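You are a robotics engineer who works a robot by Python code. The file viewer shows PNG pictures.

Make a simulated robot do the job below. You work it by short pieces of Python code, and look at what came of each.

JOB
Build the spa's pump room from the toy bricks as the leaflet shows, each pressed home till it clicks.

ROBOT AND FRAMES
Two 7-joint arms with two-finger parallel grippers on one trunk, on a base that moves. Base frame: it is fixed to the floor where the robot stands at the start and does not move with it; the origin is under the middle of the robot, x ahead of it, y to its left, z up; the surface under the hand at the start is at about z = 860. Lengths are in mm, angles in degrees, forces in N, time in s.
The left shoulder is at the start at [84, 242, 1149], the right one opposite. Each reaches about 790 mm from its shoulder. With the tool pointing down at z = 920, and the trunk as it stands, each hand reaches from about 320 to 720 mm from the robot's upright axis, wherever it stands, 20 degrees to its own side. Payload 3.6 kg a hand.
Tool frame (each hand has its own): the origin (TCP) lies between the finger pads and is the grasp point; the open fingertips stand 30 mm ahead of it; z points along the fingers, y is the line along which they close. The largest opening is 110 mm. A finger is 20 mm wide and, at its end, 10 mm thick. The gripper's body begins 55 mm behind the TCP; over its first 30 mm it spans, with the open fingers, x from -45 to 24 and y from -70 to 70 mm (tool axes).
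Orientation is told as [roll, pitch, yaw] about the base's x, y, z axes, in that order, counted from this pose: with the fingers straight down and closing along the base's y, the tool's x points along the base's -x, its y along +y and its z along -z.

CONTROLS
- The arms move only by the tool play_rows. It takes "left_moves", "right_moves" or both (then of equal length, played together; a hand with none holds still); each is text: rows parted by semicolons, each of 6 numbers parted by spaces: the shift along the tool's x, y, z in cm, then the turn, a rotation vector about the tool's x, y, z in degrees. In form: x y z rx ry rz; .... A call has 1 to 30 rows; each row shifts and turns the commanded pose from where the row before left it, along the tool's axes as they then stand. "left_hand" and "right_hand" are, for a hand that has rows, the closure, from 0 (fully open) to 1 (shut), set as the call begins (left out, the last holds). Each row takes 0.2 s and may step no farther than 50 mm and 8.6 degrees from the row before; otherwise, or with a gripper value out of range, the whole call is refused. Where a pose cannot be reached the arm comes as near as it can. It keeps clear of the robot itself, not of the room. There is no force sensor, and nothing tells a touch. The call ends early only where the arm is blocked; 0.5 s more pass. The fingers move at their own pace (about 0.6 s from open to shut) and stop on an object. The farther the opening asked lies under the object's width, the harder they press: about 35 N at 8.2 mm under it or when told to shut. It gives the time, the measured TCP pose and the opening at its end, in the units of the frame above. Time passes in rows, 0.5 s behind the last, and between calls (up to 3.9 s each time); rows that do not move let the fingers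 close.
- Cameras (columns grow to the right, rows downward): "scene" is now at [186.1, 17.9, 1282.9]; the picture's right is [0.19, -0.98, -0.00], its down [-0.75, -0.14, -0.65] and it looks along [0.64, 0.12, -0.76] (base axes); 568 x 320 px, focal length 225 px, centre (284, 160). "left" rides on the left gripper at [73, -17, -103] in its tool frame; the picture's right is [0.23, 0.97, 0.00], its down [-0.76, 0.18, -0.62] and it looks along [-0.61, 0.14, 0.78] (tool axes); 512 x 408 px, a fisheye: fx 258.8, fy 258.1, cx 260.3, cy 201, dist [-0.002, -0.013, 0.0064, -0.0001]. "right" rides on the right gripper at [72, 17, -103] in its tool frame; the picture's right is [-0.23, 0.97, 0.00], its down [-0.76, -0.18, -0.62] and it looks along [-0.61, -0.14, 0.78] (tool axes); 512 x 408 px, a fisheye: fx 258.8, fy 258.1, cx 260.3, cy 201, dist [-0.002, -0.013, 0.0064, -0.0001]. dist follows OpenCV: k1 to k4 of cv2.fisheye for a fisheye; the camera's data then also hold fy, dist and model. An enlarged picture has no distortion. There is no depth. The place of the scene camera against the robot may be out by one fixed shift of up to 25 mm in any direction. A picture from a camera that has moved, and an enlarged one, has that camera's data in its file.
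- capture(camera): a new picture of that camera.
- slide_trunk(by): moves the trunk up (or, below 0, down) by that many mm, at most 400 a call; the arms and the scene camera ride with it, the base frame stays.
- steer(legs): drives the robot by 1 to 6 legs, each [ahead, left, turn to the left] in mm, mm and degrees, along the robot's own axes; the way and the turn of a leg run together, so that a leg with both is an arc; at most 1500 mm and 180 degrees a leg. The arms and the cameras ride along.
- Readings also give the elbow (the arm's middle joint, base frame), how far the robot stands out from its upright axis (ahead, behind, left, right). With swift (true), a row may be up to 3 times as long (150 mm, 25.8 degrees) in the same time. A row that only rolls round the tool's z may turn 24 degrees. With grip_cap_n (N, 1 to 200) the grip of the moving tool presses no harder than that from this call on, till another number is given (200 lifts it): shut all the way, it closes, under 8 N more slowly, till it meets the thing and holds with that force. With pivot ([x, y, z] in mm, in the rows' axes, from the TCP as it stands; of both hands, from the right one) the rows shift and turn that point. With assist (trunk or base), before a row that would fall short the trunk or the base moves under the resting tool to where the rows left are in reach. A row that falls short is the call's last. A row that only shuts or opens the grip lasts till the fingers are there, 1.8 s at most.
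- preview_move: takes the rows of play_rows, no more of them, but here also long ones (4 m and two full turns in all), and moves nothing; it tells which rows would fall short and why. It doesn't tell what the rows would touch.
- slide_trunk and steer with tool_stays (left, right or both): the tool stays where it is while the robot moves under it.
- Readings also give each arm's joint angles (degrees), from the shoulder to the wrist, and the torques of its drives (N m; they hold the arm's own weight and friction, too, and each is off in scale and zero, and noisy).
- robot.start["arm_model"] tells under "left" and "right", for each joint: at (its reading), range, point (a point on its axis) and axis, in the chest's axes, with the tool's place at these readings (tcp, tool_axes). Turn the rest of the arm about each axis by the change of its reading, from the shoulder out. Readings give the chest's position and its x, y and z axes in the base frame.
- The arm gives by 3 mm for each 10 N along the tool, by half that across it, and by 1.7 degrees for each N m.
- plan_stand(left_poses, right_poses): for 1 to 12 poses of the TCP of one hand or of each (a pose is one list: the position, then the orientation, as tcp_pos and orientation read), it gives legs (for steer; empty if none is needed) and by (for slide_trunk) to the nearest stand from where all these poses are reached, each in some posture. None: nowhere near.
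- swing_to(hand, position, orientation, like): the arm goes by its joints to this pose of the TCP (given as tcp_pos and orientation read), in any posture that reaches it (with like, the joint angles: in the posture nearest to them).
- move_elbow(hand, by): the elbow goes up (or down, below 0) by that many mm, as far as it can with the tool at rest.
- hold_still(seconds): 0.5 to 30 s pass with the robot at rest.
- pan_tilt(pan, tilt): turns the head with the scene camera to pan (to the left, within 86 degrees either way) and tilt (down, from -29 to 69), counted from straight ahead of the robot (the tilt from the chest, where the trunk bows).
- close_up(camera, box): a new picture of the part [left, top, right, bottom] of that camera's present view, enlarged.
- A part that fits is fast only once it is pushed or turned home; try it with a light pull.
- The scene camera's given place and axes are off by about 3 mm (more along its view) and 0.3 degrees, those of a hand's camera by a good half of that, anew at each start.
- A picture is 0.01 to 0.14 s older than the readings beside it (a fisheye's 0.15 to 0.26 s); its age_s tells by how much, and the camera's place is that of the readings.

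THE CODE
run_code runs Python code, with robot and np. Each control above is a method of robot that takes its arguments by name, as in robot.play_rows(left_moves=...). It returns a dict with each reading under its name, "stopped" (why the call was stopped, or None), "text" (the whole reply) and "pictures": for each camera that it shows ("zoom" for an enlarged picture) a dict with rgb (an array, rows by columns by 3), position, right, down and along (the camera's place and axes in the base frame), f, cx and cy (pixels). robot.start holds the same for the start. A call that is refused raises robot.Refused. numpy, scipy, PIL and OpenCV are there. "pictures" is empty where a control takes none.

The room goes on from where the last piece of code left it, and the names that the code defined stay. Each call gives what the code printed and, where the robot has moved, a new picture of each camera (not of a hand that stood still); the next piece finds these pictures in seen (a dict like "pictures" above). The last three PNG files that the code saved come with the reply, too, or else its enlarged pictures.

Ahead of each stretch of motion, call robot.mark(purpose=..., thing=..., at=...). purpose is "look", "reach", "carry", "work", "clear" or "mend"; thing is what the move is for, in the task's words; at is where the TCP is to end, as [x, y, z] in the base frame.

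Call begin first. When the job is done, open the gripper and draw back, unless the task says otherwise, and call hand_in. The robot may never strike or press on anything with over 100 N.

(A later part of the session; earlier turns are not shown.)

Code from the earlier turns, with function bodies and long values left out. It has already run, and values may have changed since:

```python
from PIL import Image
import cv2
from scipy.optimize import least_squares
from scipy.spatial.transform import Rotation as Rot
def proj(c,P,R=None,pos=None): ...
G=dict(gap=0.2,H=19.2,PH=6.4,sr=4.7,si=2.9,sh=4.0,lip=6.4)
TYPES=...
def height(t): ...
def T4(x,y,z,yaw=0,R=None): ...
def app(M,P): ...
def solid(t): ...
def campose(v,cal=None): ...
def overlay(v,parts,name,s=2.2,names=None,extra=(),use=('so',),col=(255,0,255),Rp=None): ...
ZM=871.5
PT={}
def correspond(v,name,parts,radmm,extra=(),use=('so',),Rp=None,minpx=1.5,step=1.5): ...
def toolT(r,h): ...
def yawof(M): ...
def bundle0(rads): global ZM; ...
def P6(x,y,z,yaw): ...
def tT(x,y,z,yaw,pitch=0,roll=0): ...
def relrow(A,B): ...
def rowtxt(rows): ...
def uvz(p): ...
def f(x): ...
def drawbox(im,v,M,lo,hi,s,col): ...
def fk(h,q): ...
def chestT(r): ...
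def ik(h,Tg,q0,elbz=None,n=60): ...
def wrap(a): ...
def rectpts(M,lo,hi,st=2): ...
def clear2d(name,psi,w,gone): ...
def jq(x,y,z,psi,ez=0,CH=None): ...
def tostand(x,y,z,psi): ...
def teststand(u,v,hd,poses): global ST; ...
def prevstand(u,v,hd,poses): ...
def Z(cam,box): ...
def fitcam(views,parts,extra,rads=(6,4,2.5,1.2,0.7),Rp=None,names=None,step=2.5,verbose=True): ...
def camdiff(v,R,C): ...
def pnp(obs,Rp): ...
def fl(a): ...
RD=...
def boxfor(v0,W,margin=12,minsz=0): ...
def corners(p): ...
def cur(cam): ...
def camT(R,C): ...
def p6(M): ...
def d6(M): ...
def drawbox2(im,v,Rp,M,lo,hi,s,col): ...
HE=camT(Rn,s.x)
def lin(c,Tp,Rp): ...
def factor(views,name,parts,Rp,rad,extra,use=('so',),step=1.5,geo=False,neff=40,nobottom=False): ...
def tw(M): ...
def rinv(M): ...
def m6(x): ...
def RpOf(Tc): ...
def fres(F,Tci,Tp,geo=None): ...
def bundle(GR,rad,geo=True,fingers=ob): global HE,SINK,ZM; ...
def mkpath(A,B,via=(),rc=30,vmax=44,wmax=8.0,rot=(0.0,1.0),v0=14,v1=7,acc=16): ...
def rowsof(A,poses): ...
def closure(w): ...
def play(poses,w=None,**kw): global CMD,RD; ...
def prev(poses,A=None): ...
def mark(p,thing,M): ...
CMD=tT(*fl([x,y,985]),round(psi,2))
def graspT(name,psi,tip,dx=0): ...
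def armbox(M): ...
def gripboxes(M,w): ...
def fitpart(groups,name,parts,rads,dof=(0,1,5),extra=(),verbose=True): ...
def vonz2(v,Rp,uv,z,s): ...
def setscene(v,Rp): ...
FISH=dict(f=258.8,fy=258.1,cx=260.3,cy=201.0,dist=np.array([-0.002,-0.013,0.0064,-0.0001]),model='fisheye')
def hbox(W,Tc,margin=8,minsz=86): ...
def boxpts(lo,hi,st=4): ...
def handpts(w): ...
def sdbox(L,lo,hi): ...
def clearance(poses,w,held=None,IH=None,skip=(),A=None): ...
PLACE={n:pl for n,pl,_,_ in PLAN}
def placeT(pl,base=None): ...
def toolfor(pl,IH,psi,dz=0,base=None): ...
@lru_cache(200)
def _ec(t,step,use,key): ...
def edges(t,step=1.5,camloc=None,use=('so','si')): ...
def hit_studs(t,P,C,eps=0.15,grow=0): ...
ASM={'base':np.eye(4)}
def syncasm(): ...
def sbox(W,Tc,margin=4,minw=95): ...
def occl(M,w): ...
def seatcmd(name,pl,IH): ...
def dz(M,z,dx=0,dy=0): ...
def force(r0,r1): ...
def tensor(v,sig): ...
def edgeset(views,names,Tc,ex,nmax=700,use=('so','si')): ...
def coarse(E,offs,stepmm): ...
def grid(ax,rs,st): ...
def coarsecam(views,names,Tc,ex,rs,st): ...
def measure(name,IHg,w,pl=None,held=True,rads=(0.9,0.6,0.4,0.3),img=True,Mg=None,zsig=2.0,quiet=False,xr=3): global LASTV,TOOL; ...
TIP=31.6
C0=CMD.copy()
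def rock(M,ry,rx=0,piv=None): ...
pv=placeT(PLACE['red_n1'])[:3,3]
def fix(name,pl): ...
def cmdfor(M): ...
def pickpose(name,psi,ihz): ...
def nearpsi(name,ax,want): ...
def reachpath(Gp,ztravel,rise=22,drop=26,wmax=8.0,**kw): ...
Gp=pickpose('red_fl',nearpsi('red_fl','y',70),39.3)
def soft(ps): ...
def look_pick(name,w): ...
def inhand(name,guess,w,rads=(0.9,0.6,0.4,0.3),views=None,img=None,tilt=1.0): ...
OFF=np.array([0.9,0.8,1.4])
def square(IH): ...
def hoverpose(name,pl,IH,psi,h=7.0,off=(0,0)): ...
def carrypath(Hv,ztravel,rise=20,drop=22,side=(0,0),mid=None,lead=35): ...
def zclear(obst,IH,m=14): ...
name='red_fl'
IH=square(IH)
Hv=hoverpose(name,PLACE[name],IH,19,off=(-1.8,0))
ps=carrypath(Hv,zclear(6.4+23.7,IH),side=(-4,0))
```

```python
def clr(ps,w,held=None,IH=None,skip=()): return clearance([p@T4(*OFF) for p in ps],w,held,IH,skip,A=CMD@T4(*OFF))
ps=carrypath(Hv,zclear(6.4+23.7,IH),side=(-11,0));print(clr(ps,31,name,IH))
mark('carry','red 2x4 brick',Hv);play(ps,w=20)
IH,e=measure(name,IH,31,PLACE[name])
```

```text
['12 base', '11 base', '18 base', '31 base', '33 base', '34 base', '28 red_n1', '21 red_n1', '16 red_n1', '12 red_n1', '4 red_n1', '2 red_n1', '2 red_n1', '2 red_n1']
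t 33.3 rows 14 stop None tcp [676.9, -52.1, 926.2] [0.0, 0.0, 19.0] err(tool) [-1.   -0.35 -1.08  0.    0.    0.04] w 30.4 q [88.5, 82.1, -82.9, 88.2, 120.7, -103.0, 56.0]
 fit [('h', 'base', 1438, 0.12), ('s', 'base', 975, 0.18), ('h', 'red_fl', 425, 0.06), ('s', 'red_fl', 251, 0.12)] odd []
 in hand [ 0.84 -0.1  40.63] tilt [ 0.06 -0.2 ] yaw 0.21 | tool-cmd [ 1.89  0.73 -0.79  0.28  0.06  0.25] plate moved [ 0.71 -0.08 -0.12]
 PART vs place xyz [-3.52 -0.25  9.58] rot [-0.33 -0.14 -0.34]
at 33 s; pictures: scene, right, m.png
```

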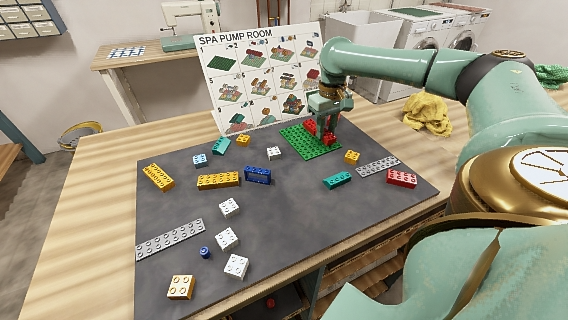

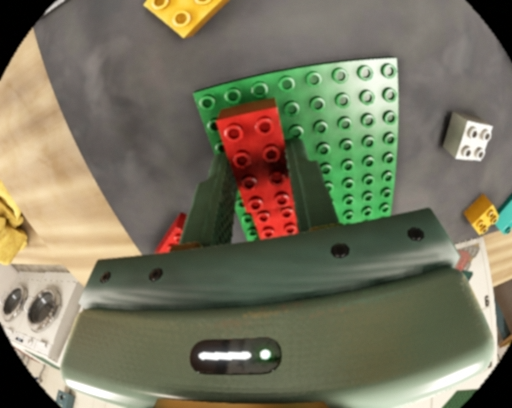

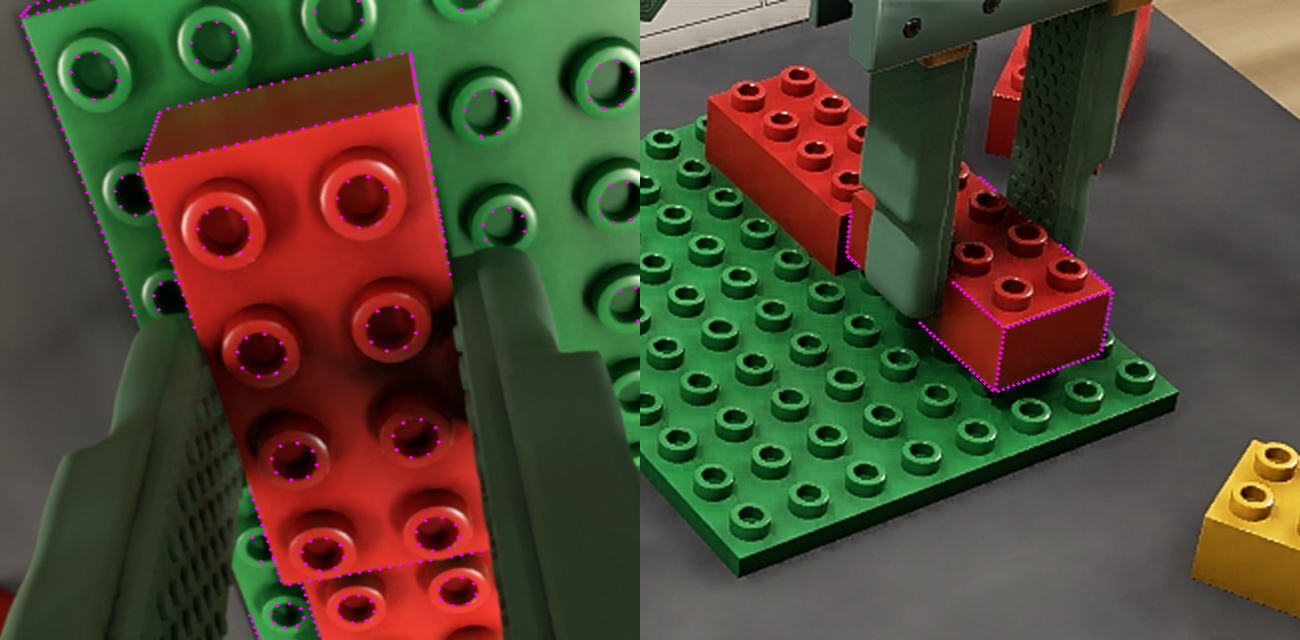

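```python
SEAT=seatcmd(name,PLACE[name],IH);R0=RD
mark('carry','red 2x4 brick',dz(SEAT,3));play([dz(SEAT,8,-0.8),dz(SEAT,6.3,0),dz(SEAT,4.5),dz(SEAT,2.5)]);print(force(R0,RD)[0])
IH,e=measure(name,IH,31,PLACE[name])
```

```text
t 34.3 rows 4 stop None tcp [678.5, -50.1, 919.9] [0.2, 0.3, 19.5] err(tool) [ 0.45  1.   -1.87  0.14  0.16 -0.11] w 30.4 q [87.8, 80.9, -83.0, 86.2, 120.6, -102.3, 54.3]
[-2.68 -1.85  5.54]
 fit [('h', 'base', 1357, 0.11), ('s', 'base', 969, 0.12), ('h', 'red_fl', 422, 0.06), ('s', 'red_fl', 250, 0.09)] odd []
 in hand [ 0.88 -0.1  40.53] tilt [ 0.13 -0.23] yaw 0.24 | tool-cmd [ 0.86  0.31 -1.75  0.18  0.23 -0.07] plate moved [ 0.57 -0.22  0.23]
 PART vs place xyz [ 0.19 -0.    3.56] rot [0.03 0.13 0.07]
at 34 s; pictures: scene, right, m.png
```

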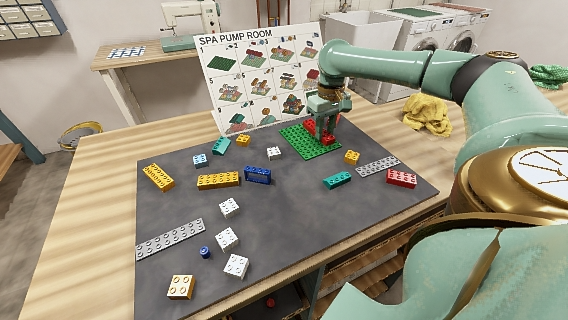

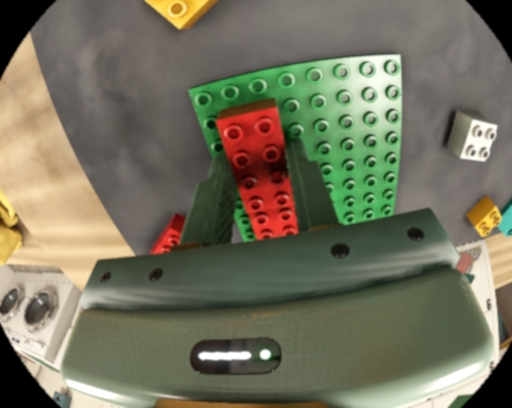

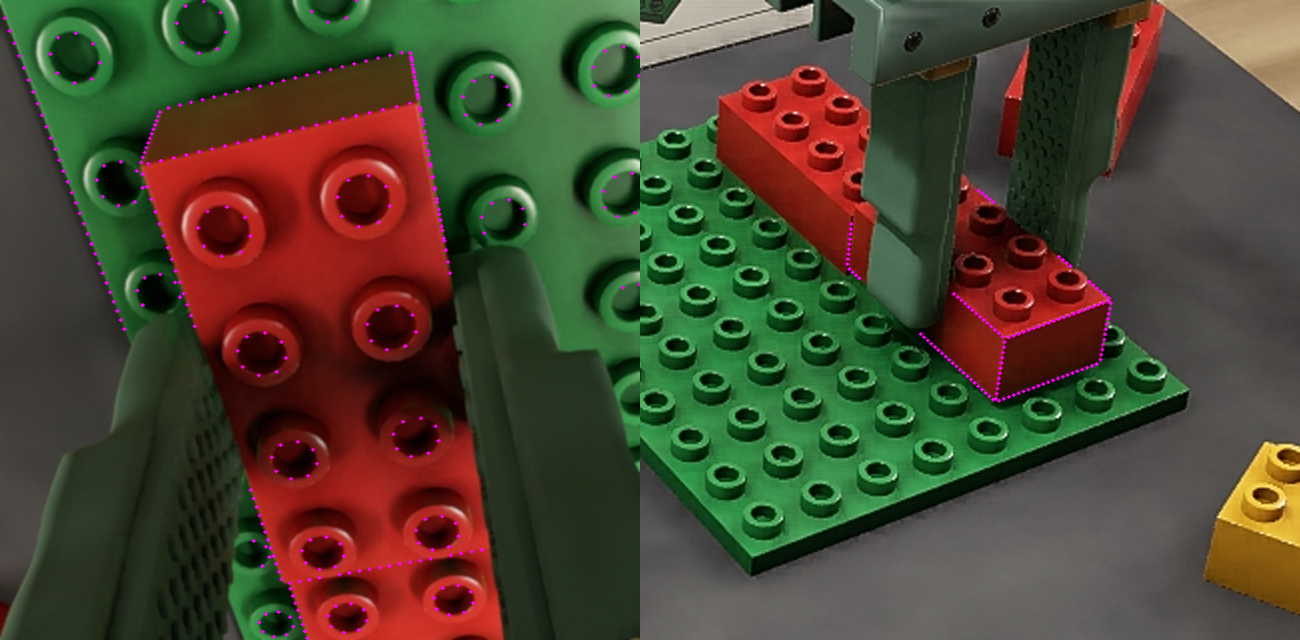

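```python
def press(name,pl,d,ry=0,rx=0,relax=1.2,cur=None):
    """push the engaged part: the command goes d mm below the seated tool pose, then back to a light touch"""
    L=rinv(PT['base']['T'])@PT[name]['T'];zp=L[2,3]-6.4-pl[2]
    zc=CMD[2,3]-(TOOL[2,3]-zp)          # command height over the seated tool pose
    C=dz(CMD,-zc);pv=placeT(pl)[:3,3];n=max(2,int(np.ceil((zc+d)/6.5)))
    zs=zc+(-d-zc)*np.sin(np.linspace(0,np.pi/2,n+2)[1:])
    ps=[dz(rock(C,ry*k/len(zs),rx*k/len(zs),piv=pv),z) for k,z in enumerate(zs,1)]
    ps+=[ps[-1],dz(C,-d*0.45),dz(C,-relax)]
    play(ps);return C
mark('work','red 2x4 brick',SEAT);C0=press(name,PLACE[name],17)
IH,e=measure(name,IH,31,PLACE[name])
```

```text
t 36.0 rows 7 stop None tcp [679.7, -52.5, 917.0] [0.0, -0.5, 19.4] err(tool) [ 0.12 -1.66 -1.99  0.34 -0.64 -0.02] w 30.4 q [86.8, 81.4, -82.6, 87.2, 119.3, -100.7, 54.2]
 fit [('h', 'base', 1302, 0.11), ('s', 'base', 969, 0.13), ('h', 'red_fl', 403, 0.04), ('s', 'red_fl', 247, 0.17)] odd []
 in hand [ 1.14  0.04 39.24] tilt [0.11 0.15] yaw 0.03 | tool-cmd [ 1.07  0.33 -0.44  0.4  -0.65  0.14] plate moved [ 0.23 -0.12 -0.02]
 PART vs place xyz [0.11 0.12 0.51] rot [-0.18 -0.36  0.08]
at 36 s; pictures: scene, right, m.png
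```

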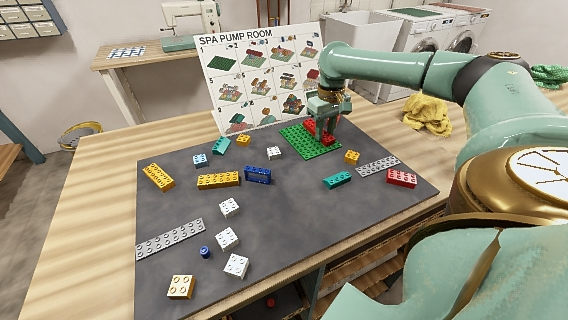

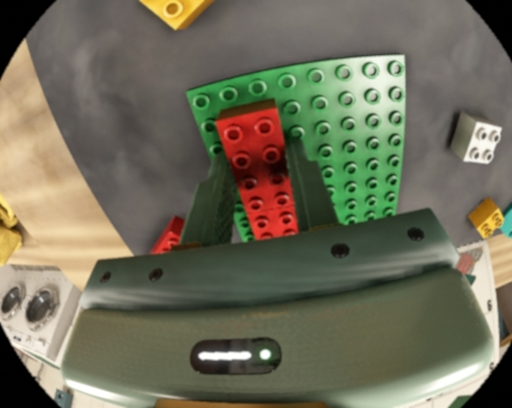

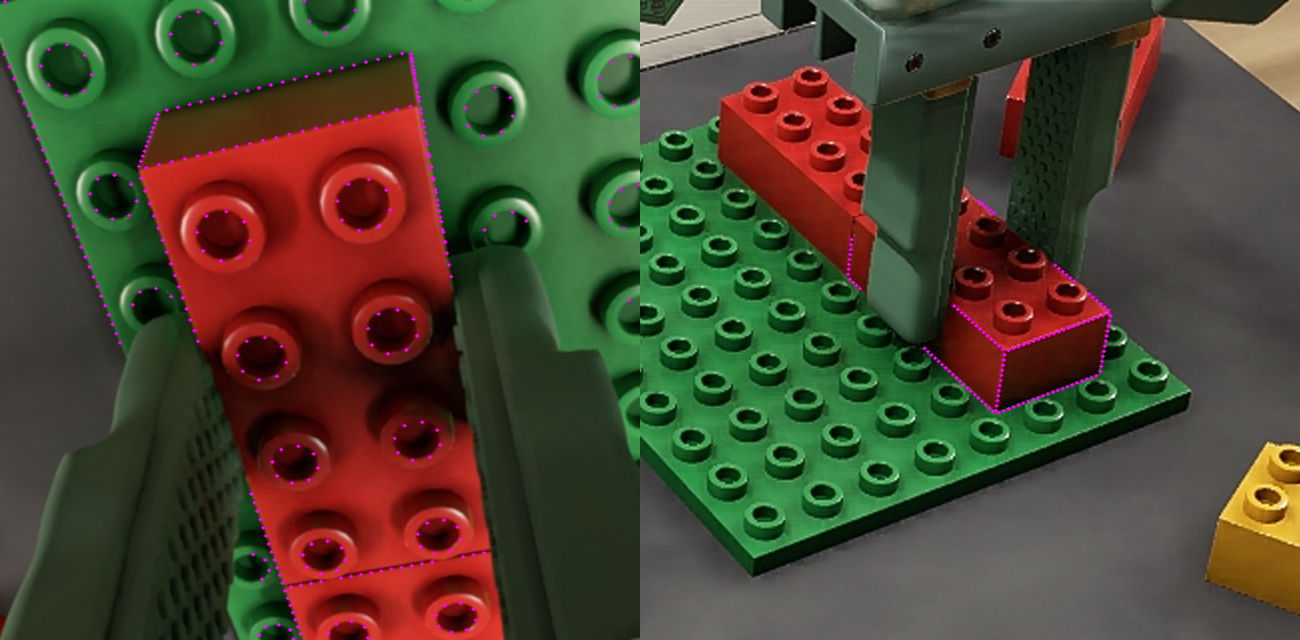

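```python
def peek(Wp,size=48,gamma=0.7,Ts=None):
    Ts=LASTV[3] if Ts is None else Ts
    c=proj(dict(f=225.,cx=284.,cy=160.),Wp,*RpOf(Ts))[0]
    v=Z('scene',fl([c[0]-size/2,c[1]-size*.282,c[0]+size/2,c[1]+size*.282]));im=cv2.resize(v['rgb'],None,fx=2.4,fy=2.4,interpolation=cv2.INTER_CUBIC)
    return (255*(im/255.)**gamma).astype(np.uint8),v
im,v=peek(app(PT['base']['T'],[-20,-16,14]));Image.fromarray(im).save('a.png')
```

```text
at 36 s; pictures: a.png
```

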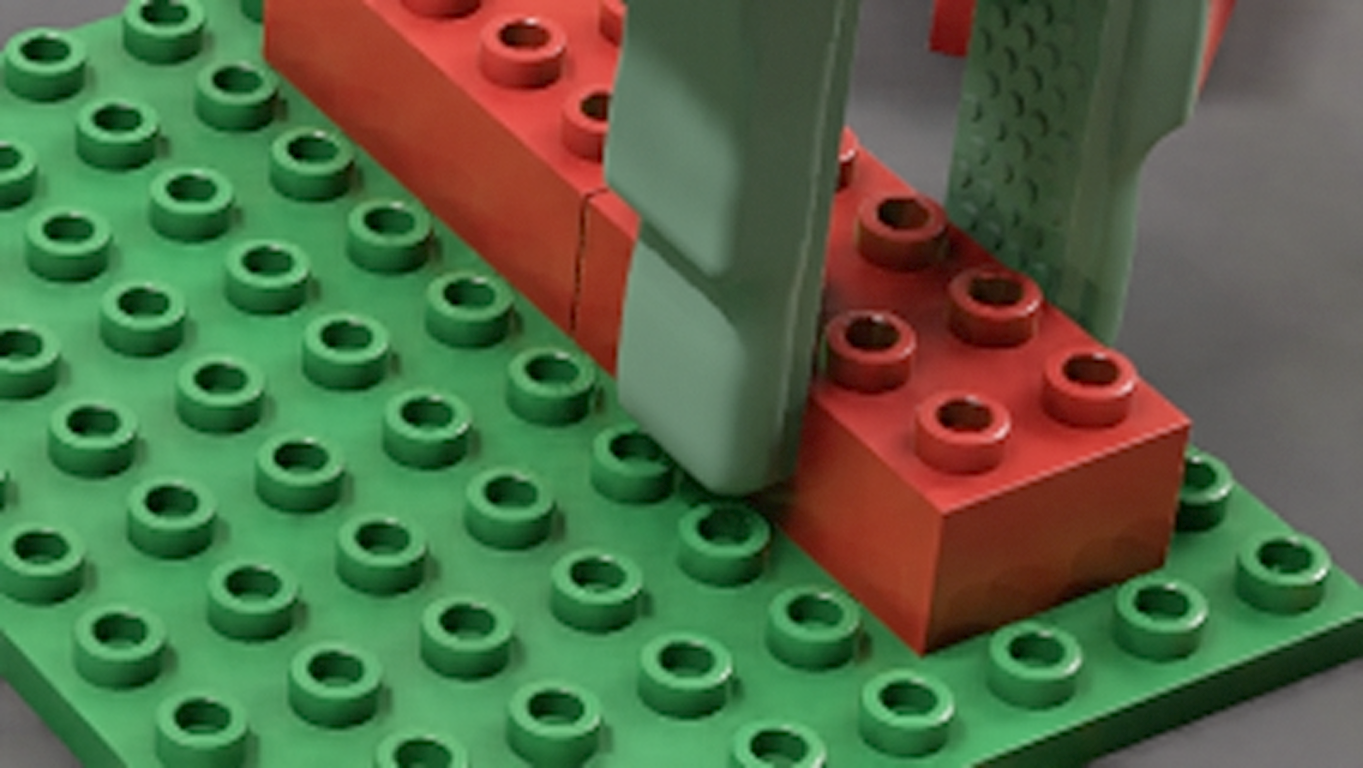

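```python
import inspect
def flat(B): return T4(B[0,3],B[1,3],ZM,yawof(B))
def measure(name,IHg,w,pl=None,held=True,rads=(0.9,0.6,0.4,0.3),img=True,Mg=None,zsig=2.0,quiet=False,xr=3):
    global TOOL,LASTV
    M0=toolT(RD,'right') if Mg is None else Mg;Th=M0@HE;t=PT[name]['t']
    PT['base']['T']=flat(PT['base']['T']);syncasm();PT[name]['T']=M0@IHg
    Wb=corners(PT[name]);Wa=np.concatenate([corners(PT[n]) for n in ASM])
    Vh=[Z('right',hbox(Wb,Th))]
    uv=proj(FISH,Wa,*RpOf(Th));lo=np.maximum(uv.min(0)-8,[110,0]);hi=np.minimum(uv.max(0)+8,[430,245])
    if hi[0]-lo[0]>200: Vh+=[Z('right',fl([lo[0],lo[1],(lo[0]+hi[0])/2+15,hi[1]])),Z('right',fl([(lo[0]+hi[0])/2-15,lo[1],hi[0],hi[1]]))]
    else: Vh+=[Z('right',fl([*lo,*hi]))]
    s0=cur('scene');Ts=camT(*campose(s0));Ts0=Ts.copy()
    Vs=[Z('scene',sbox(np.r_[Wb,Wa],Ts)),Z('scene',[150,125,300,210])]
    B0=PT['base']['T'].copy();IH=IHg.copy();ex=occl(M0,w);loose=[n for n in PT if n!=name and n not in ASM];asm=[n for n in ASM if n!=name]
    Ts=coarsecam(Vs,loose+asm,Ts,ex,(6,6,4),(0.75,0.75,2))
    Th=coarsecam(Vh[1:],asm,Th,ex,(4,4,4),(0.5,0.5,1.0));PT[name]['T']=Th@rinv(HE)@IH;ex=occl(Th@rinv(HE),w)
    E=edgeset(Vh[:1],[name],Th,ex,400)+edgeset(Vs[:1],[name],Ts,ex,200,use=('so',))
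    o_,sc=coarse(E,grid(M0[:3,:3].T,(xr,0.6 if held else 3,3),(0.3,0.3 if held else 0.5,0.5)),0.35);IH=T4(*(M0[:3,:3].T@o_))@IH;PT[name]['T']=Th@rinv(HE)@IH
    def step(rad):
        nonlocal Th,Ts,IH
        Mt=Th@rinv(HE);ex=occl(Mt,w);exs=ex+[(Mt,[50,-15,-140],[110,50,-80])];Fs=[]
        for n in PT:
            d=np.linalg.norm(PT[n]['T'][:2,3]-Mt[:2,3]);nb=n not in ASM and n!=name or n=='base'
            if d<170:
                F=factor(Vh[:1] if n==name else Vh[1:],n,PT,RpOf(Th),rad,ex,use=('so','si'),step=0.8 if n==name else 1.5,neff=80 if n==name else 50,nobottom=nb)
                if F and F['n']>12: Fs.append(('h',F))
            F=factor(Vs[:1] if (n==name or n in ASM) else Vs,n,PT,RpOf(Ts),rad*1.5,exs,use=('so',),step=1 if n==name else 2,neff=60 if n==name else 40,nobottom=nb)
            if F and F['n']>12: Fs.append(('s',F))
        Bc=PT['base']['T'].copy()
        def un(x): return Th@m6(x[:6]),Ts@m6(x[6:12]),Bc@m6(x[12:18]),IH@m6(x[18:24])
        def f(x):
            th,ts,B,ih=un(x);hi_,si_=rinv(th),rinv(ts);mt=th@rinv(HE);res=[]
            for c,F in Fs:
                n=F['name'];T=mt@ih if n==name else (B@ASM[n] if n in ASM else PT[n]['T'])
                r=fres(F,hi_ if c=='h' else si_,T)
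                if n!=name and n not in ASM: r=r*0.5/np.sqrt(1+r@r/100)
                res.append(r)
            res.append(tw(rinv(M0)@mt)/[1.5,1.5,1.5,.3,.3,.3]);res.append(tw(rinv(Ts0)@ts)/[2,2,2,.1,.1,.1]);res.append(tw(rinv(B0)@B)/[1,1,.4,.3,.3,.5])
            d=tw(ih@rinv(IHg));d[:3]=ih[:3,3]-IHg[:3,3]
            res.append(d/([2,.5,zsig,.7,1.5,.5] if held else [3,3,3,2,2,2]))
            if t=='rnd': res.append([d[5]/0.01])
            return np.concatenate(res)
        s=least_squares(f,np.zeros(24),max_nfev=3);Th,Ts,B,IH=un(s.x);PT['base']['T']=B;syncasm();PT[name]['T']=Th@rinv(HE)@IH
        return Fs,s
    for rad in rads: Fs,s=step(rad)
    TOOL=Th@rinv(HE)
    if not quiet:
        print(' fit',[(c,F['name'],F['n'],round(float(F['med']),2)) for c,F in Fs if F['name']==name or F['name']=='base' or (F['med']>0.25 and F['name'] in ASM)],'odd',[(c,F['name'],round(float(F['med']),2)) for c,F in Fs if F['med']>0.35 and F['name'] not in ASM])
        R=IH[:3,:3];print(' in hand',IH[:3,3],'tilt',np.degrees([R[1,2],-R[0,2]]),'yaw',round(wrap(yawof(IH)*4)/4,2),'| tool-cmd',tw(rinv(CMD)@TOOL),'plate',tw(rinv(B0)@PT['base']['T']))
    e=None
    if pl is not None:
        L=rinv(PT['base']['T'])@PT[name]['T'];k=round(wrap(yawof(L)-pl[3])/90);e=tw(rinv(T4(pl[0],pl[1],6.4+pl[2]))@L@T4(0,0,0,-pl[3]-90*k))
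        print(' PART vs place xyz',e[:3],'rot',e[3:])
    if img:
        ex=occl(TOOL,w);a=overlay(Vh[0],PT,None,1.25,Rp=RpOf(Th),extra=ex,use=('si',))
        b=overlay(Vs[0],PT,None,2.0,Rp=RpOf(Ts),extra=ex,use=(),names=[name]);x0=int(np.clip(proj(Vs[0],PT[name]['T'][:3,3],*RpOf(Ts))[0,0]*2-330,0,b.shape[1]-660));a=np.concatenate([a,b[:640,x0:x0+660]],1)
        Image.fromarray(a).save('m.png')
    LASTV=(Vh,Th,Vs,Ts)
    return IH,e
IH,e=measure(name,IH,31,PLACE[name],img=False)
```

```text
fit [('h', 'base', 1292, 0.1), ('s', 'base', 969, 0.14), ('h', 'red_fl', 423, 0.06), ('s', 'red_fl', 244, 0.15)] odd []
 in hand [ 1.03 -0.12 40.05] tilt [-0.04  0.44] yaw 0.03 | tool-cmd [ 1.05  0.43 -0.65  0.57 -0.57  0.15] plate [ 0.   -0.01 -0.15 -0.05  0.04 -0.01]
 PART vs place xyz [ 0.2  -0.07  0.02] rot [-0.15 -0.02  0.09]
at 36 s; pictures: 272_zoom.png, 274_zoom.png, 275_zoom.png
```

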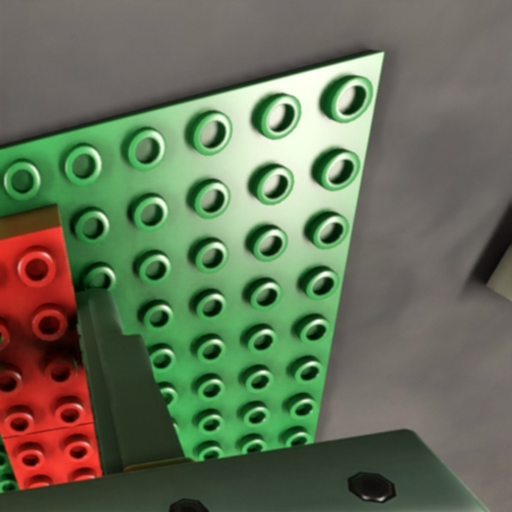

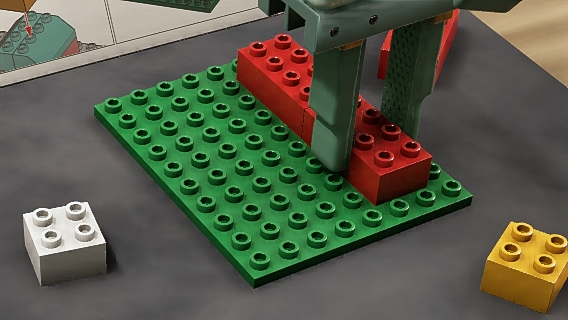

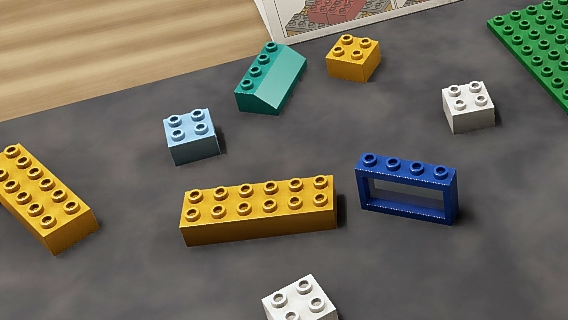

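```python
measure.__defaults__=(None,True,(1.0,0.8,0.6,0.5,0.4,0.3),True,None,2.0,False,3)
def done(name):
    fix(name,PLACE[name]);PT['base']['T']=flat(PT['base']['T']);syncasm()
def modeltop(): return max((ASM[n][2,3]+height(PT[n]['t'])) for n in ASM)+4.5
def plan_reach(name,ax,want,ihz,w,obst=None,rise=22,m=16,psi=None,**kw):
    Gp=pickpose(name,nearpsi(name,ax,want) if psi is None else psi,ihz)
    ps=[CMD]+soft(reachpath(Gp,ZM+TIP+(modeltop() if obst is None else obst)+m,rise=rise,**kw))
    txt=prev(ps);cl=clr(ps,w);print('reach',name,round(p6(Gp)[5],1),txt,cl)
    ok=txt.startswith('every row') and min(int(c.split()[0]) for c in cl)>=2 and len(ps)<=30
    return ps,ok
def do_reach(name,label,ps,w):
    mark('reach',label,ps[-1]);play(ps,w=w);IH=look_pick(name,w);return IH
def pickok(IH,lo=37.8,hi=41.6,y=2.5,x=2.5): return abs(IH[0,3])<x and abs(IH[1,3])<y and lo<IH[2,3]<hi
def plan_carry(name,IH,psi,w,obst=None,off=(0,0),side=(0,0),h=6.5,**kw):
    Hv=hoverpose(name,PLACE[name],IH,psi,h=h,off=off);ps=carrypath(Hv,zclear(modeltop() if obst is None else obst,IH),side=side,**kw)
    txt=prev(ps);cl=clr(ps,w,name,IH);print('carry',name,round(p6(Hv)[5],1),txt,cl)
    return ps,txt.startswith('every row') and min(int(c.split()[0]) for c in cl)>=1 and len(ps)<=30
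def do_carry(name,label,ps,IH,w):
    mark('carry',label,ps[-1]);play(ps,w=max(0,w-11));return measure(name,IH,w,PLACE[name])
OFF=np.array([1.1,0.6,0.5])
done('red_fl');name='lblue'
ps,ok=plan_reach(name,'y',104,39.5,46)
if ok:
    IH=do_reach(name,'light blue 2x2 brick',ps,46)
    if pickok(IH):
        IH=square(IH);ps,ok=plan_carry(name,IH,109,31)
        if ok: IH,e=do_carry(name,'light blue 2x2 brick',ps,IH,31)
```

```text
reach lblue 104.3 every row is in reach ['5 base', '6 red_fl', '9 red_fl', '19 red_fl', '31 wh_f', '26 wh_f', '26 wh_f', '26 wh_f', '33 wh_f', '28 yel_f', '29 yel_f', '27 teal_l', '25 teal_l', '16 lblue', '7 lblue', '7 lblue', '7 lblue']
t 40.1 rows 17 stop None tcp [639.7, 309.3, 909.1] [0.1, -0.1, 104.5] err(tool) [-0.83 -1.35  0.2  -0.1  -0.1  -0.2 ] w 46.5 q [89.5, 27.4, -78.1, 60.0, 114.3, -111.0, -0.2]
 in tool lblue pos [ 2.44  1.58 40.13] tilt [0.09 0.53] yaw 0.42 n 321 338 med 0.076
 score 0.654 expected [ 0.   0.  39.5]
carry lblue 109.1 every row is in reach ['21 teal_l', '21 teal_l', '17 teal_l', '22 teal_l', '25 teal_l', '28 wh_f', '23 wh_f', '23 wh_f', '35 base', '22 red_fl', '10 base', '4 base', '2 base', '2 base']
t 43.6 rows 14 stop None tcp [690.6, 7.6, 921.6] [0.3, 0.1, 109.0] err(tool) [ 0.2   0.65  1.23 -0.3   0.1   0.12] w 30.4 q [82.6, 72.1, -73.2, 83.4, 119.6, -108.7, -27.1]
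 fit [('h', 'base', 1473, 0.12), ('s', 'base', 798, 0.16), ('h', 'lblue', 266, 0.09), ('s', 'lblue', 125, 0.15)] odd []
 in hand [ 2.55  0.05 36.66] tilt [-0.05  0.11] yaw 0.13 | tool-cmd [-0.28  1.42  2.28 -0.39 -0.15 -0.02] plate [-0.02  0.39  0.2   0.05  0.06  0.06]
 PART vs place xyz [-1.2   0.99  7.97] rot [-0.    0.39 -0.17]
at 44 s; pictures: scene, right, p.png, m.png
```

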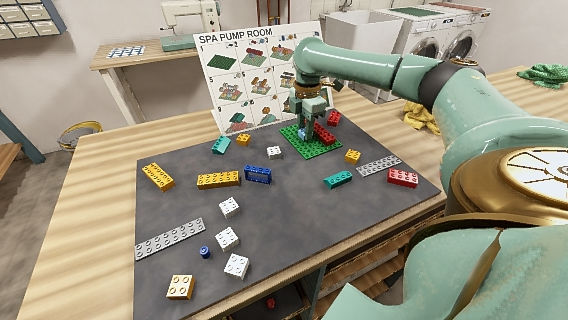

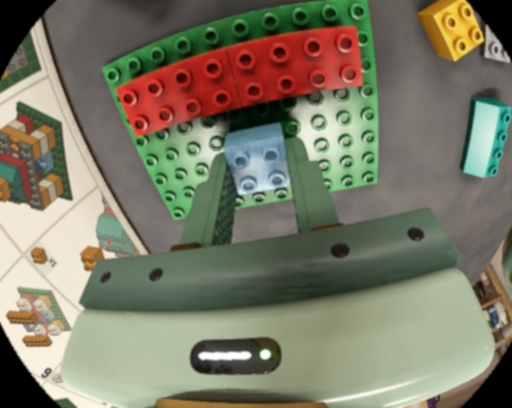

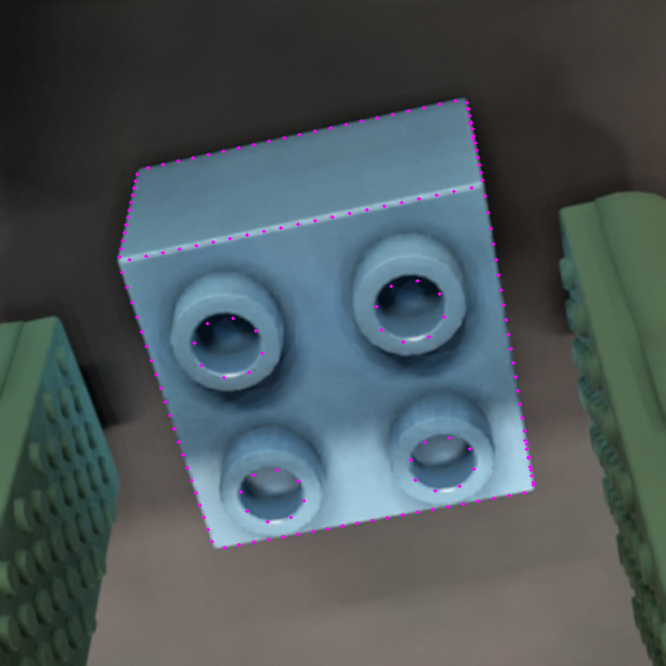

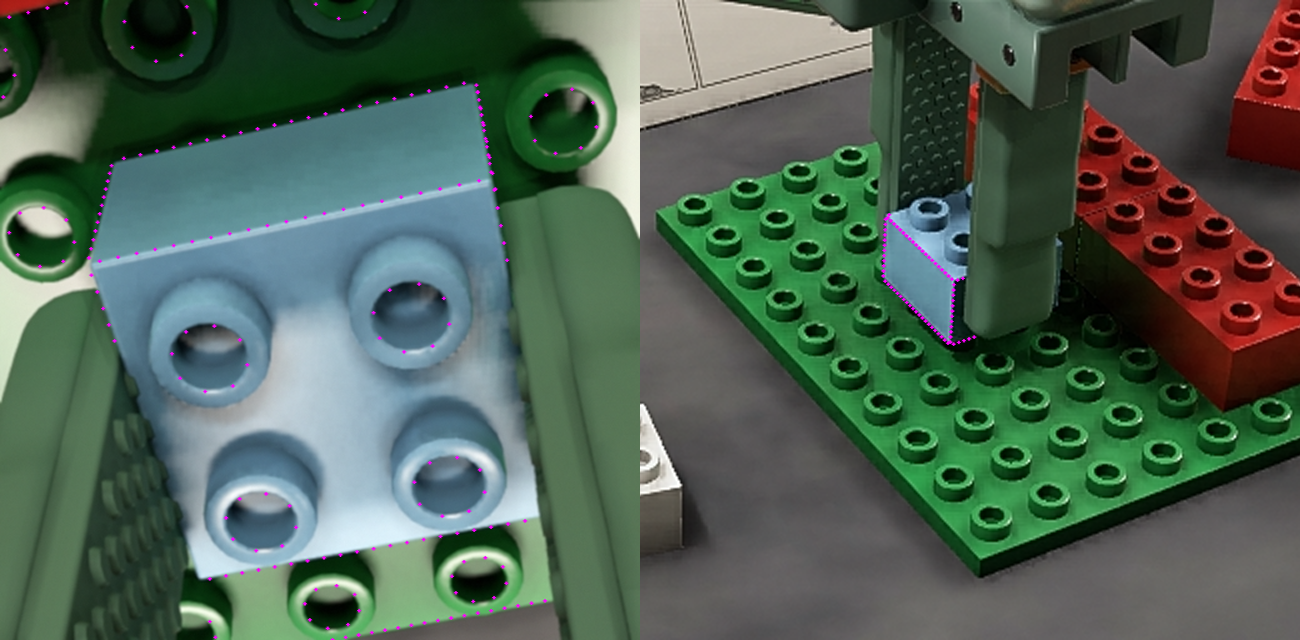

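```python
v_old=LASTV[0][0];IH,e=measure(name,IH,31,PLACE[name]);v_new=LASTV[0][0];print(v_old['age_s'],v_new['age_s'],v_old['position'],v_new['position'],robot.capture(camera='right')['text'])
g=IH.copy();g[2,3]=40;g[0,3]-=1.5;_=inhand(name,g,31,views=[v_new],tilt=0.15);_=inhand(name,IH,31,views=[v_new],tilt=0.15)
```

```text
fit [('h', 'base', 1474, 0.13), ('s', 'base', 797, 0.17), ('h', 'lblue', 268, 0.11), ('s', 'lblue', 125, 0.14)] odd []
 in hand [ 2.63  0.01 36.69] tilt [-0.03  0.25] yaw 0.15 | tool-cmd [-0.29  1.35  2.29 -0.4  -0.17 -0.05] plate [0.06 0.01 0.18 0.05 0.03 0.03]
 PART vs place xyz [-1.13  0.92  7.95] rot [-0.13  0.4  -0.19]
0.223 0.223 [ 697.7  -67.1 1024.3] [ 697.7  -67.1 1024.3] taken
 in tool lblue pos [ 2.2  -0.06 37.45] tilt [-0.04  0.13] yaw 0.18 n 266 270 med 0.044
 in tool lblue pos [ 2.2  -0.06 37.44] tilt [-0.04  0.13] yaw 0.17 n 266 270 med 0.046
at 44 s; pictures: m.png
```

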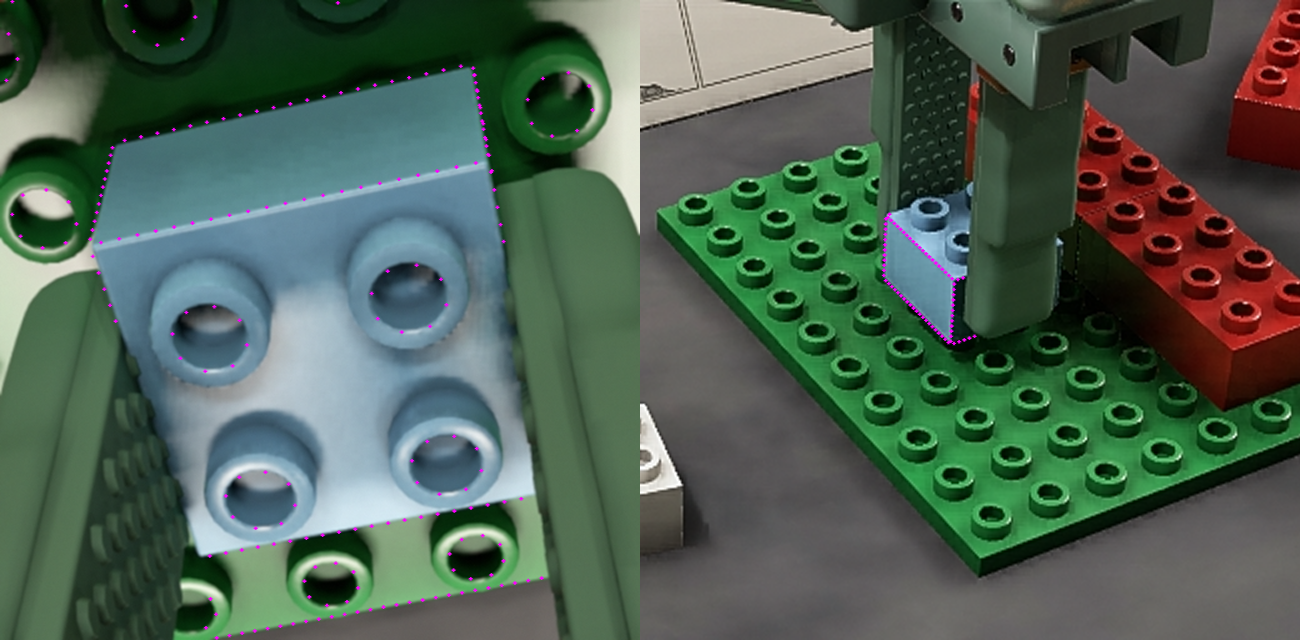

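```python
def do_set(name,label,IH,w,zend=1.5,pre=(0,0)):
    global SEAT
    SEAT=seatcmd(name,PLACE[name],IH);z0=CMD[2,3]-SEAT[2,3]
    zs=[max(5.6,z0-1.5),4.6,zend+0.8,zend] if z0>6.2 else [z0,zend+0.8,zend]
    mark('carry',label,dz(SEAT,3.5));play([dz(SEAT,z,*(pre if k==0 else (0,0))) for k,z in enumerate(zs)])
    return measure(name,IH,w,PLACE[name])
def entered(e): return np.hypot(e[0],e[1])<0.65 and e[2]<4.0 and abs(e[5])<0.8
def do_press(name,label,IH,w,d,**kw):
    global C0
    mark('work',label,SEAT);C0=press(name,PLACE[name],d,**kw);return measure(name,IH,w,PLACE[name])
def home(e): return abs(e[2])<0.3 and abs(e[3])<0.6 and abs(e[4])<0.5
lab='light blue 2x2 brick'
IH,e=do_set(name,lab,IH,31)
if entered(e): IH,e=do_press(name,lab,IH,31,12)
```

```text
t 44.7 rows 4 stop None tcp [691.6, 7.5, 917.7] [-0.3, -0.1, 109.2] err(tool) [-0.38  0.58 -1.31 -0.1   0.03  0.1 ] w 30.4 q [81.8, 72.3, -73.0, 83.5, 118.5, -107.0, -27.9]
 fit [('h', 'base', 1406, 0.12), ('s', 'base', 787, 0.15), ('h', 'lblue', 268, 0.08), ('s', 'lblue', 126, 0.14)] odd []
 in hand [ 2.57  0.06 36.94] tilt [-0.11  0.37] yaw 0.05 | tool-cmd [-0.66  1.09  0.2  -0.18 -0.08  0.2 ] plate [ 0.23  0.32  0.09  0.03  0.06 -0.15]
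 PART vs place xyz [0.04 0.05 3.43] rot [-0.19 -0.18  0.  ]
t 46.4 rows 7 stop None tcp [690.9, 7.3, 913.0] [-0.5, -0.1, 109.1] err(tool) [-0.42  1.3  -1.45  0.1   0.03  0.2 ] w 30.4 q [81.2, 72.2, -72.8, 83.3, 118.1, -106.5, -28.2]
 fit [('h', 'base', 1428, 0.12), ('s', 'base', 778, 0.15), ('h', 'lblue', 268, 0.09), ('s', 'lblue', 123, 0.12)] odd []
 in hand [ 2.67  0.12 36.73] tilt [-0.31  0.45] yaw 0.04 | tool-cmd [-0.59  0.77 -0.91 -0.12  0.    0.29] plate [ 0.24 -0.15 -0.01 -0.06 -0.   -0.01]
 PART vs place xyz [ 0.09 -0.03  0.05] rot [-0.26  0.03 -0.06]
at 46 s; pictures: scene, right, m.png
```

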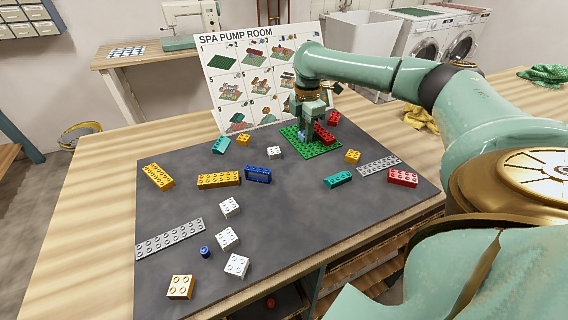

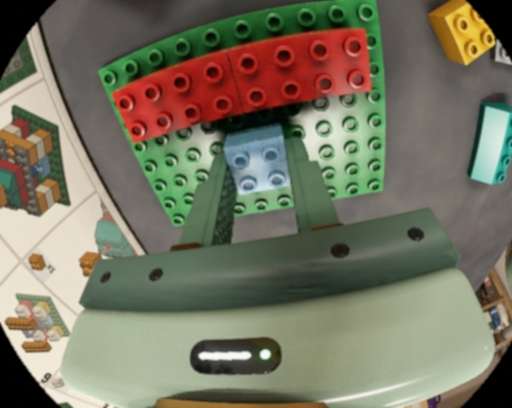

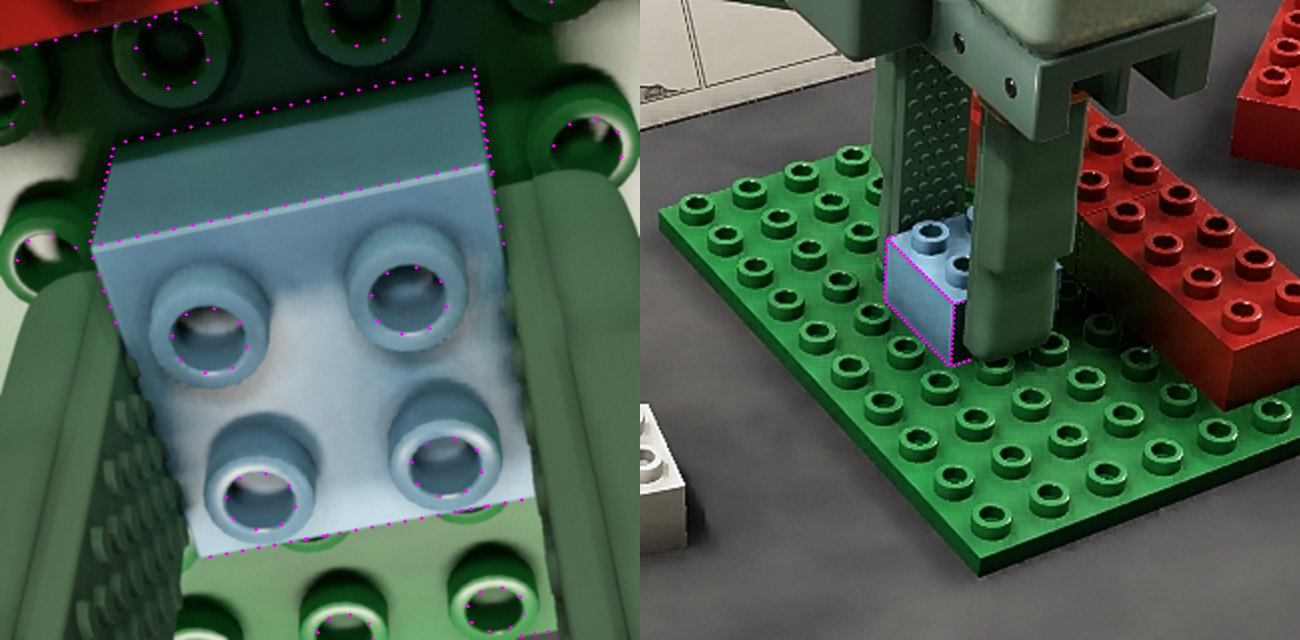

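```python
OFF=np.array([0.5,0.5,1.6])
def plan_reach(name,ax,want,ihz,w,obst=None,rise=22,m=16,psi=None,**kw):
    Gp=pickpose(name,nearpsi(name,ax,want) if psi is None else psi,ihz)
    ps=[CMD]+soft(reachpath(Gp,ZM+TIP+(modeltop() if obst is None else obst)+m,rise=rise,**kw))+[Gp]
    txt=prev(ps);cl=clr(ps,w);print('reach',name,round(p6(Gp)[5],1),txt,cl)
    ok=txt.startswith('every row') and min(int(c.split()[0]) for c in cl)>=2 and len(ps)<=30
    return ps,ok
def fetch(name,lab,ax,want,psi,wopen,w,ihz=39.6,obst=None,obst2=None,rk={},ck={},lo=37.6,hi=42):
    global IH,e
    ps,ok=plan_reach(name,ax,want,ihz,wopen,obst,**rk)
    if not ok: print('reach not ok');return False
    IH=do_reach(name,lab,ps,wopen)
    if not pickok(IH,lo,hi): print('pick not ok');return False
    IH=square(IH);ps,ok=plan_carry(name,IH,psi,w,obst if obst2 is None else obst2,**ck)
    if not ok: print('carry not ok');return False
    IH,e=do_carry(name,lab,ps,IH,w);return True
done('lblue');name='rnd';lab='round blue piece'
PT['rnd']['T']=T4(*PT['rnd']['T'][:3,3],109.1)
fetch(name,lab,'y',109.1,109.1,39,15,obst=43)
```

```text
reach rnd 109.1 every row is in reach ['0 base', '3 lblue', '10 lblue', '28 lblue', '36 wh_f', '34 win', '19 win', '17 win', '19 win', '36 wh_1', '36 wh_1', '32 rnd', '19 rnd', '12 rnd', '12 rnd', '12 rnd', '12 rnd']
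reach not ok
at 46 s; pictures: scene
```

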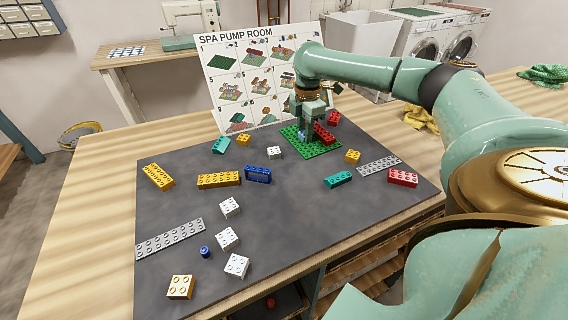

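```python
def plan_reach(name,ax,want,ihz,w,obst=None,rise=22,m=16,psi=None,**kw):
    Gp=pickpose(name,nearpsi(name,ax,want) if psi is None else psi,ihz)
    ps=[CMD]+soft(reachpath(Gp,ZM+TIP+(modeltop() if obst is None else obst)+m,rise=rise,**kw))+[Gp]
    txt=prev(ps);cl=clr(ps,w);print('reach',name,round(p6(Gp)[5],1),txt,cl)
    ok=txt.startswith('every row') and min(int(c.split()[0]) for c in cl[1:])>=2 and len(ps)<=30
    return ps,ok
fetch(name,lab,'y',109.1,109.1,39,15,obst=43)
```

```text
reach rnd 109.1 every row is in reach ['0 base', '3 lblue', '10 lblue', '28 lblue', '36 wh_f', '34 win', '19 win', '17 win', '19 win', '36 wh_1', '36 wh_1', '32 rnd', '19 rnd', '12 rnd', '12 rnd', '12 rnd', '12 rnd']
t 50.1 rows 17 stop None tcp [375.9, 270.0, 910.7] [0.1, -0.1, 109.0] err(tool) [ 1.42  0.07 -0.2  -0.1  -0.1   0.1 ] w 39.2 q [91.6, 34.2, -89.8, 122.1, 116.4, -109.3, 50.8]
 in tool rnd pos [ 0.03 -1.15 44.14] tilt [0.07 0.1 ] yaw -0.1 n 112 115 med 0.036
 score 0.505 expected [ 0.   0.  39.6]
pick not ok
at 50 s; pictures: scene, right, p.png
```

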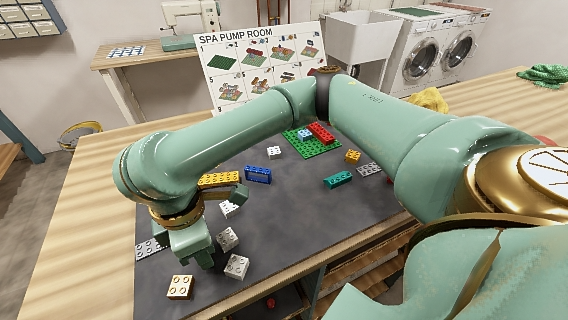

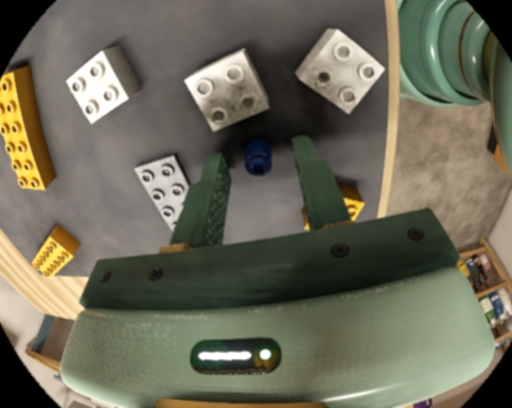

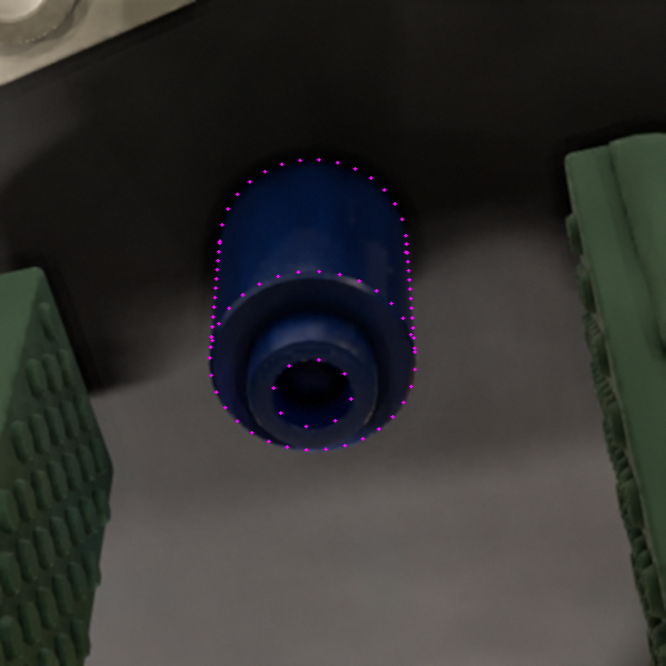

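```python
def look_pick(name,w,img=True):
    global TOOL
    M0=toolT(RD,'right');Mg=CMD@T4(*OFF);M0[:3,3]=(M0[:3,3]+Mg[:3,3])/2;Th=M0@HE;ex=occl(M0,w)
    v=Z('right',hbox(corners(PT[name]),Th,margin=14));vw=[Z('right',[60,20,270,230]),Z('right',[250,20,460,230])]
    near=[n for n in PT if n!=name and np.linalg.norm(PT[n]['T'][:2,3]-M0[:2,3])<190]
    E=edgeset([v],[name],Th,ex,400,use=('si',))+edgeset(vw,near,Th,ex,400,use=('si',));o_,sc=coarse(E,grid(M0[:3,:3].T,(4,4,4),(0.5,0.5,1)),0.5);Th=T4(*(-o_))@Th
    T0=PT[name]['T'].copy()
    for rad in(1.2,0.9,0.6,0.4,0.3):
        ex=occl(Th@rinv(HE),w)
        Fs=[F for n in near+[name] for F in [factor([v] if n==name else vw,n,PT,RpOf(Th),rad,ex,use=('so','si'),step=1,neff=50,nobottom=True)] if F and F['n']>15];Tc=PT[name]['T']
        def un(x): return Th@m6(x[:6]),Tc@m6([x[6],x[7],0,0,0,x[8]])
        def f(x):
            th,T=un(x);ti=rinv(th);res=[]
            for F in Fs:
                r=fres(F,ti,T if F['name']==name else PT[F['name']]['T']);res.append(r*(0.5 if F['name']!=name or PT[name]['t']=='rnd' else 1)/np.sqrt(1+r@r/200))
            return np.r_[np.concatenate(res),tw(rinv(M0)@th@rinv(HE))/[1.3,1.3,1.3,.2,.2,.2],tw(rinv(T0)@T)[[0,1,5]]/[.7,.7,.7 if PT[name]['t']!='rnd' else .01]]
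        s=least_squares(f,np.zeros(9),max_nfev=4);Th,PT[name]['T']=un(s.x)
    TOOL=Th@rinv(HE);T=rinv(TOOL)@PT[name]['T'];R=T[:3,:3]
    print(' in tool',name,T[:3,3],'tilt',np.degrees([R[1,2],-R[0,2]]),'yaw',round(wrap(yawof(T)*4)/4,2),'tool-cmd',tw(rinv(CMD)@TOOL)[:3],'score',round(float(sc),2),[(F['name'],F['n'],round(float(F['med']),2)) for F in Fs])
    own=[F for F in Fs if F['name']==name]
    if not own or own[0]['med']>0.2 or own[0]['n']<0.7*own[0]['tot']: print('PART NOT SEEN WELL');T=T4(9,0,0)@T
    if img: overlay(v,PT,'p.png',1.0,names=[name],Rp=RpOf(Th),extra=ex,use=('si',))
    return T
IH=look_pick(name,39)
```

```text
in tool rnd [ 1.45 -0.72 41.38] tilt [-0.06  0.06] yaw -0.22 tool-cmd [-0.82  1.27 -0.18] score 0.78 [('yel_n', 68, 0.34), ('wh_1', 244, 0.06), ('wh_2', 343, 0.07), ('wh_3', 257, 0.07), ('y6_m', 177, 0.35), ('gr_l', 214, 0.18), ('rnd', 102, 0.14)]
at 50 s; pictures: p.png
```

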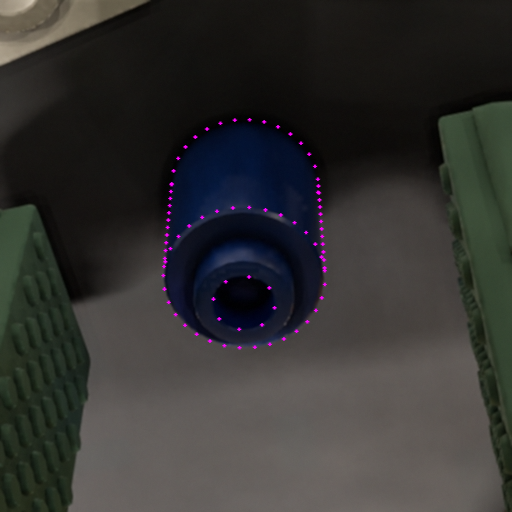

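```python
_edges1=edges
def edges(t,step=1.5,camloc=None,use=('so','si')):
    if t=='rnd':
        g=G['gap'];G['gap']=0.55;out=_edges1(t,step,camloc,use);G['gap']=g;return out
    return _edges1(t,step,camloc,use)
_solid0=solid
def solid(t):
    N,d=_solid0(t)
    if t=='rnd': d=d.copy();d[:16]=7.5
    return N,d
IH=square(IH);ps,ok=plan_carry(name,IH,109.1,15,43)
if ok: IH,e=do_carry(name,lab,ps,IH,15)
```

```text
carry rnd 109.0 every row is in reach ['16 wh_2', '15 wh_2', '16 wh_2', '28 wh_2', '35 wh_1', '35 wh_1', '22 win', '18 win', '22 win', '42 wh_f', '46 lblue', '35 lblue', '27 lblue', '10 lblue', '4 lblue', '2 lblue', '2 lblue']
t 54.1 rows 17 stop None tcp [702.0, 2.4, 944.7] [0.1, -0.1, 109.0] err(tool) [-0.19  0.01 -0.32 -0.1  -0.1   0.04] w 14.5 q [85.7, 71.5, -73.1, 80.5, 121.8, -112.5, -27.2]
 fit [('h', 'base', 1687, 0.13), ('s', 'base', 684, 0.26), ('s', 'red_fl', 193, 0.26), ('h', 'rnd', 77, 0.05), ('s', 'rnd', 22, 0.07)] odd []
 in hand [ 2.41  0.15 37.89] tilt [-0.23 -0.32] yaw 0.0 | tool-cmd [-1.18  4.02  0.89  0.15 -0.07  0.13] plate [ 0.15 -0.05  0.05 -0.03  0.11 -0.28]
 PART vs place xyz [-3.94  0.81 10.66] rot [ 0.42 -0.03  0.16]
at 54 s; pictures: scene, right, m.png
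```

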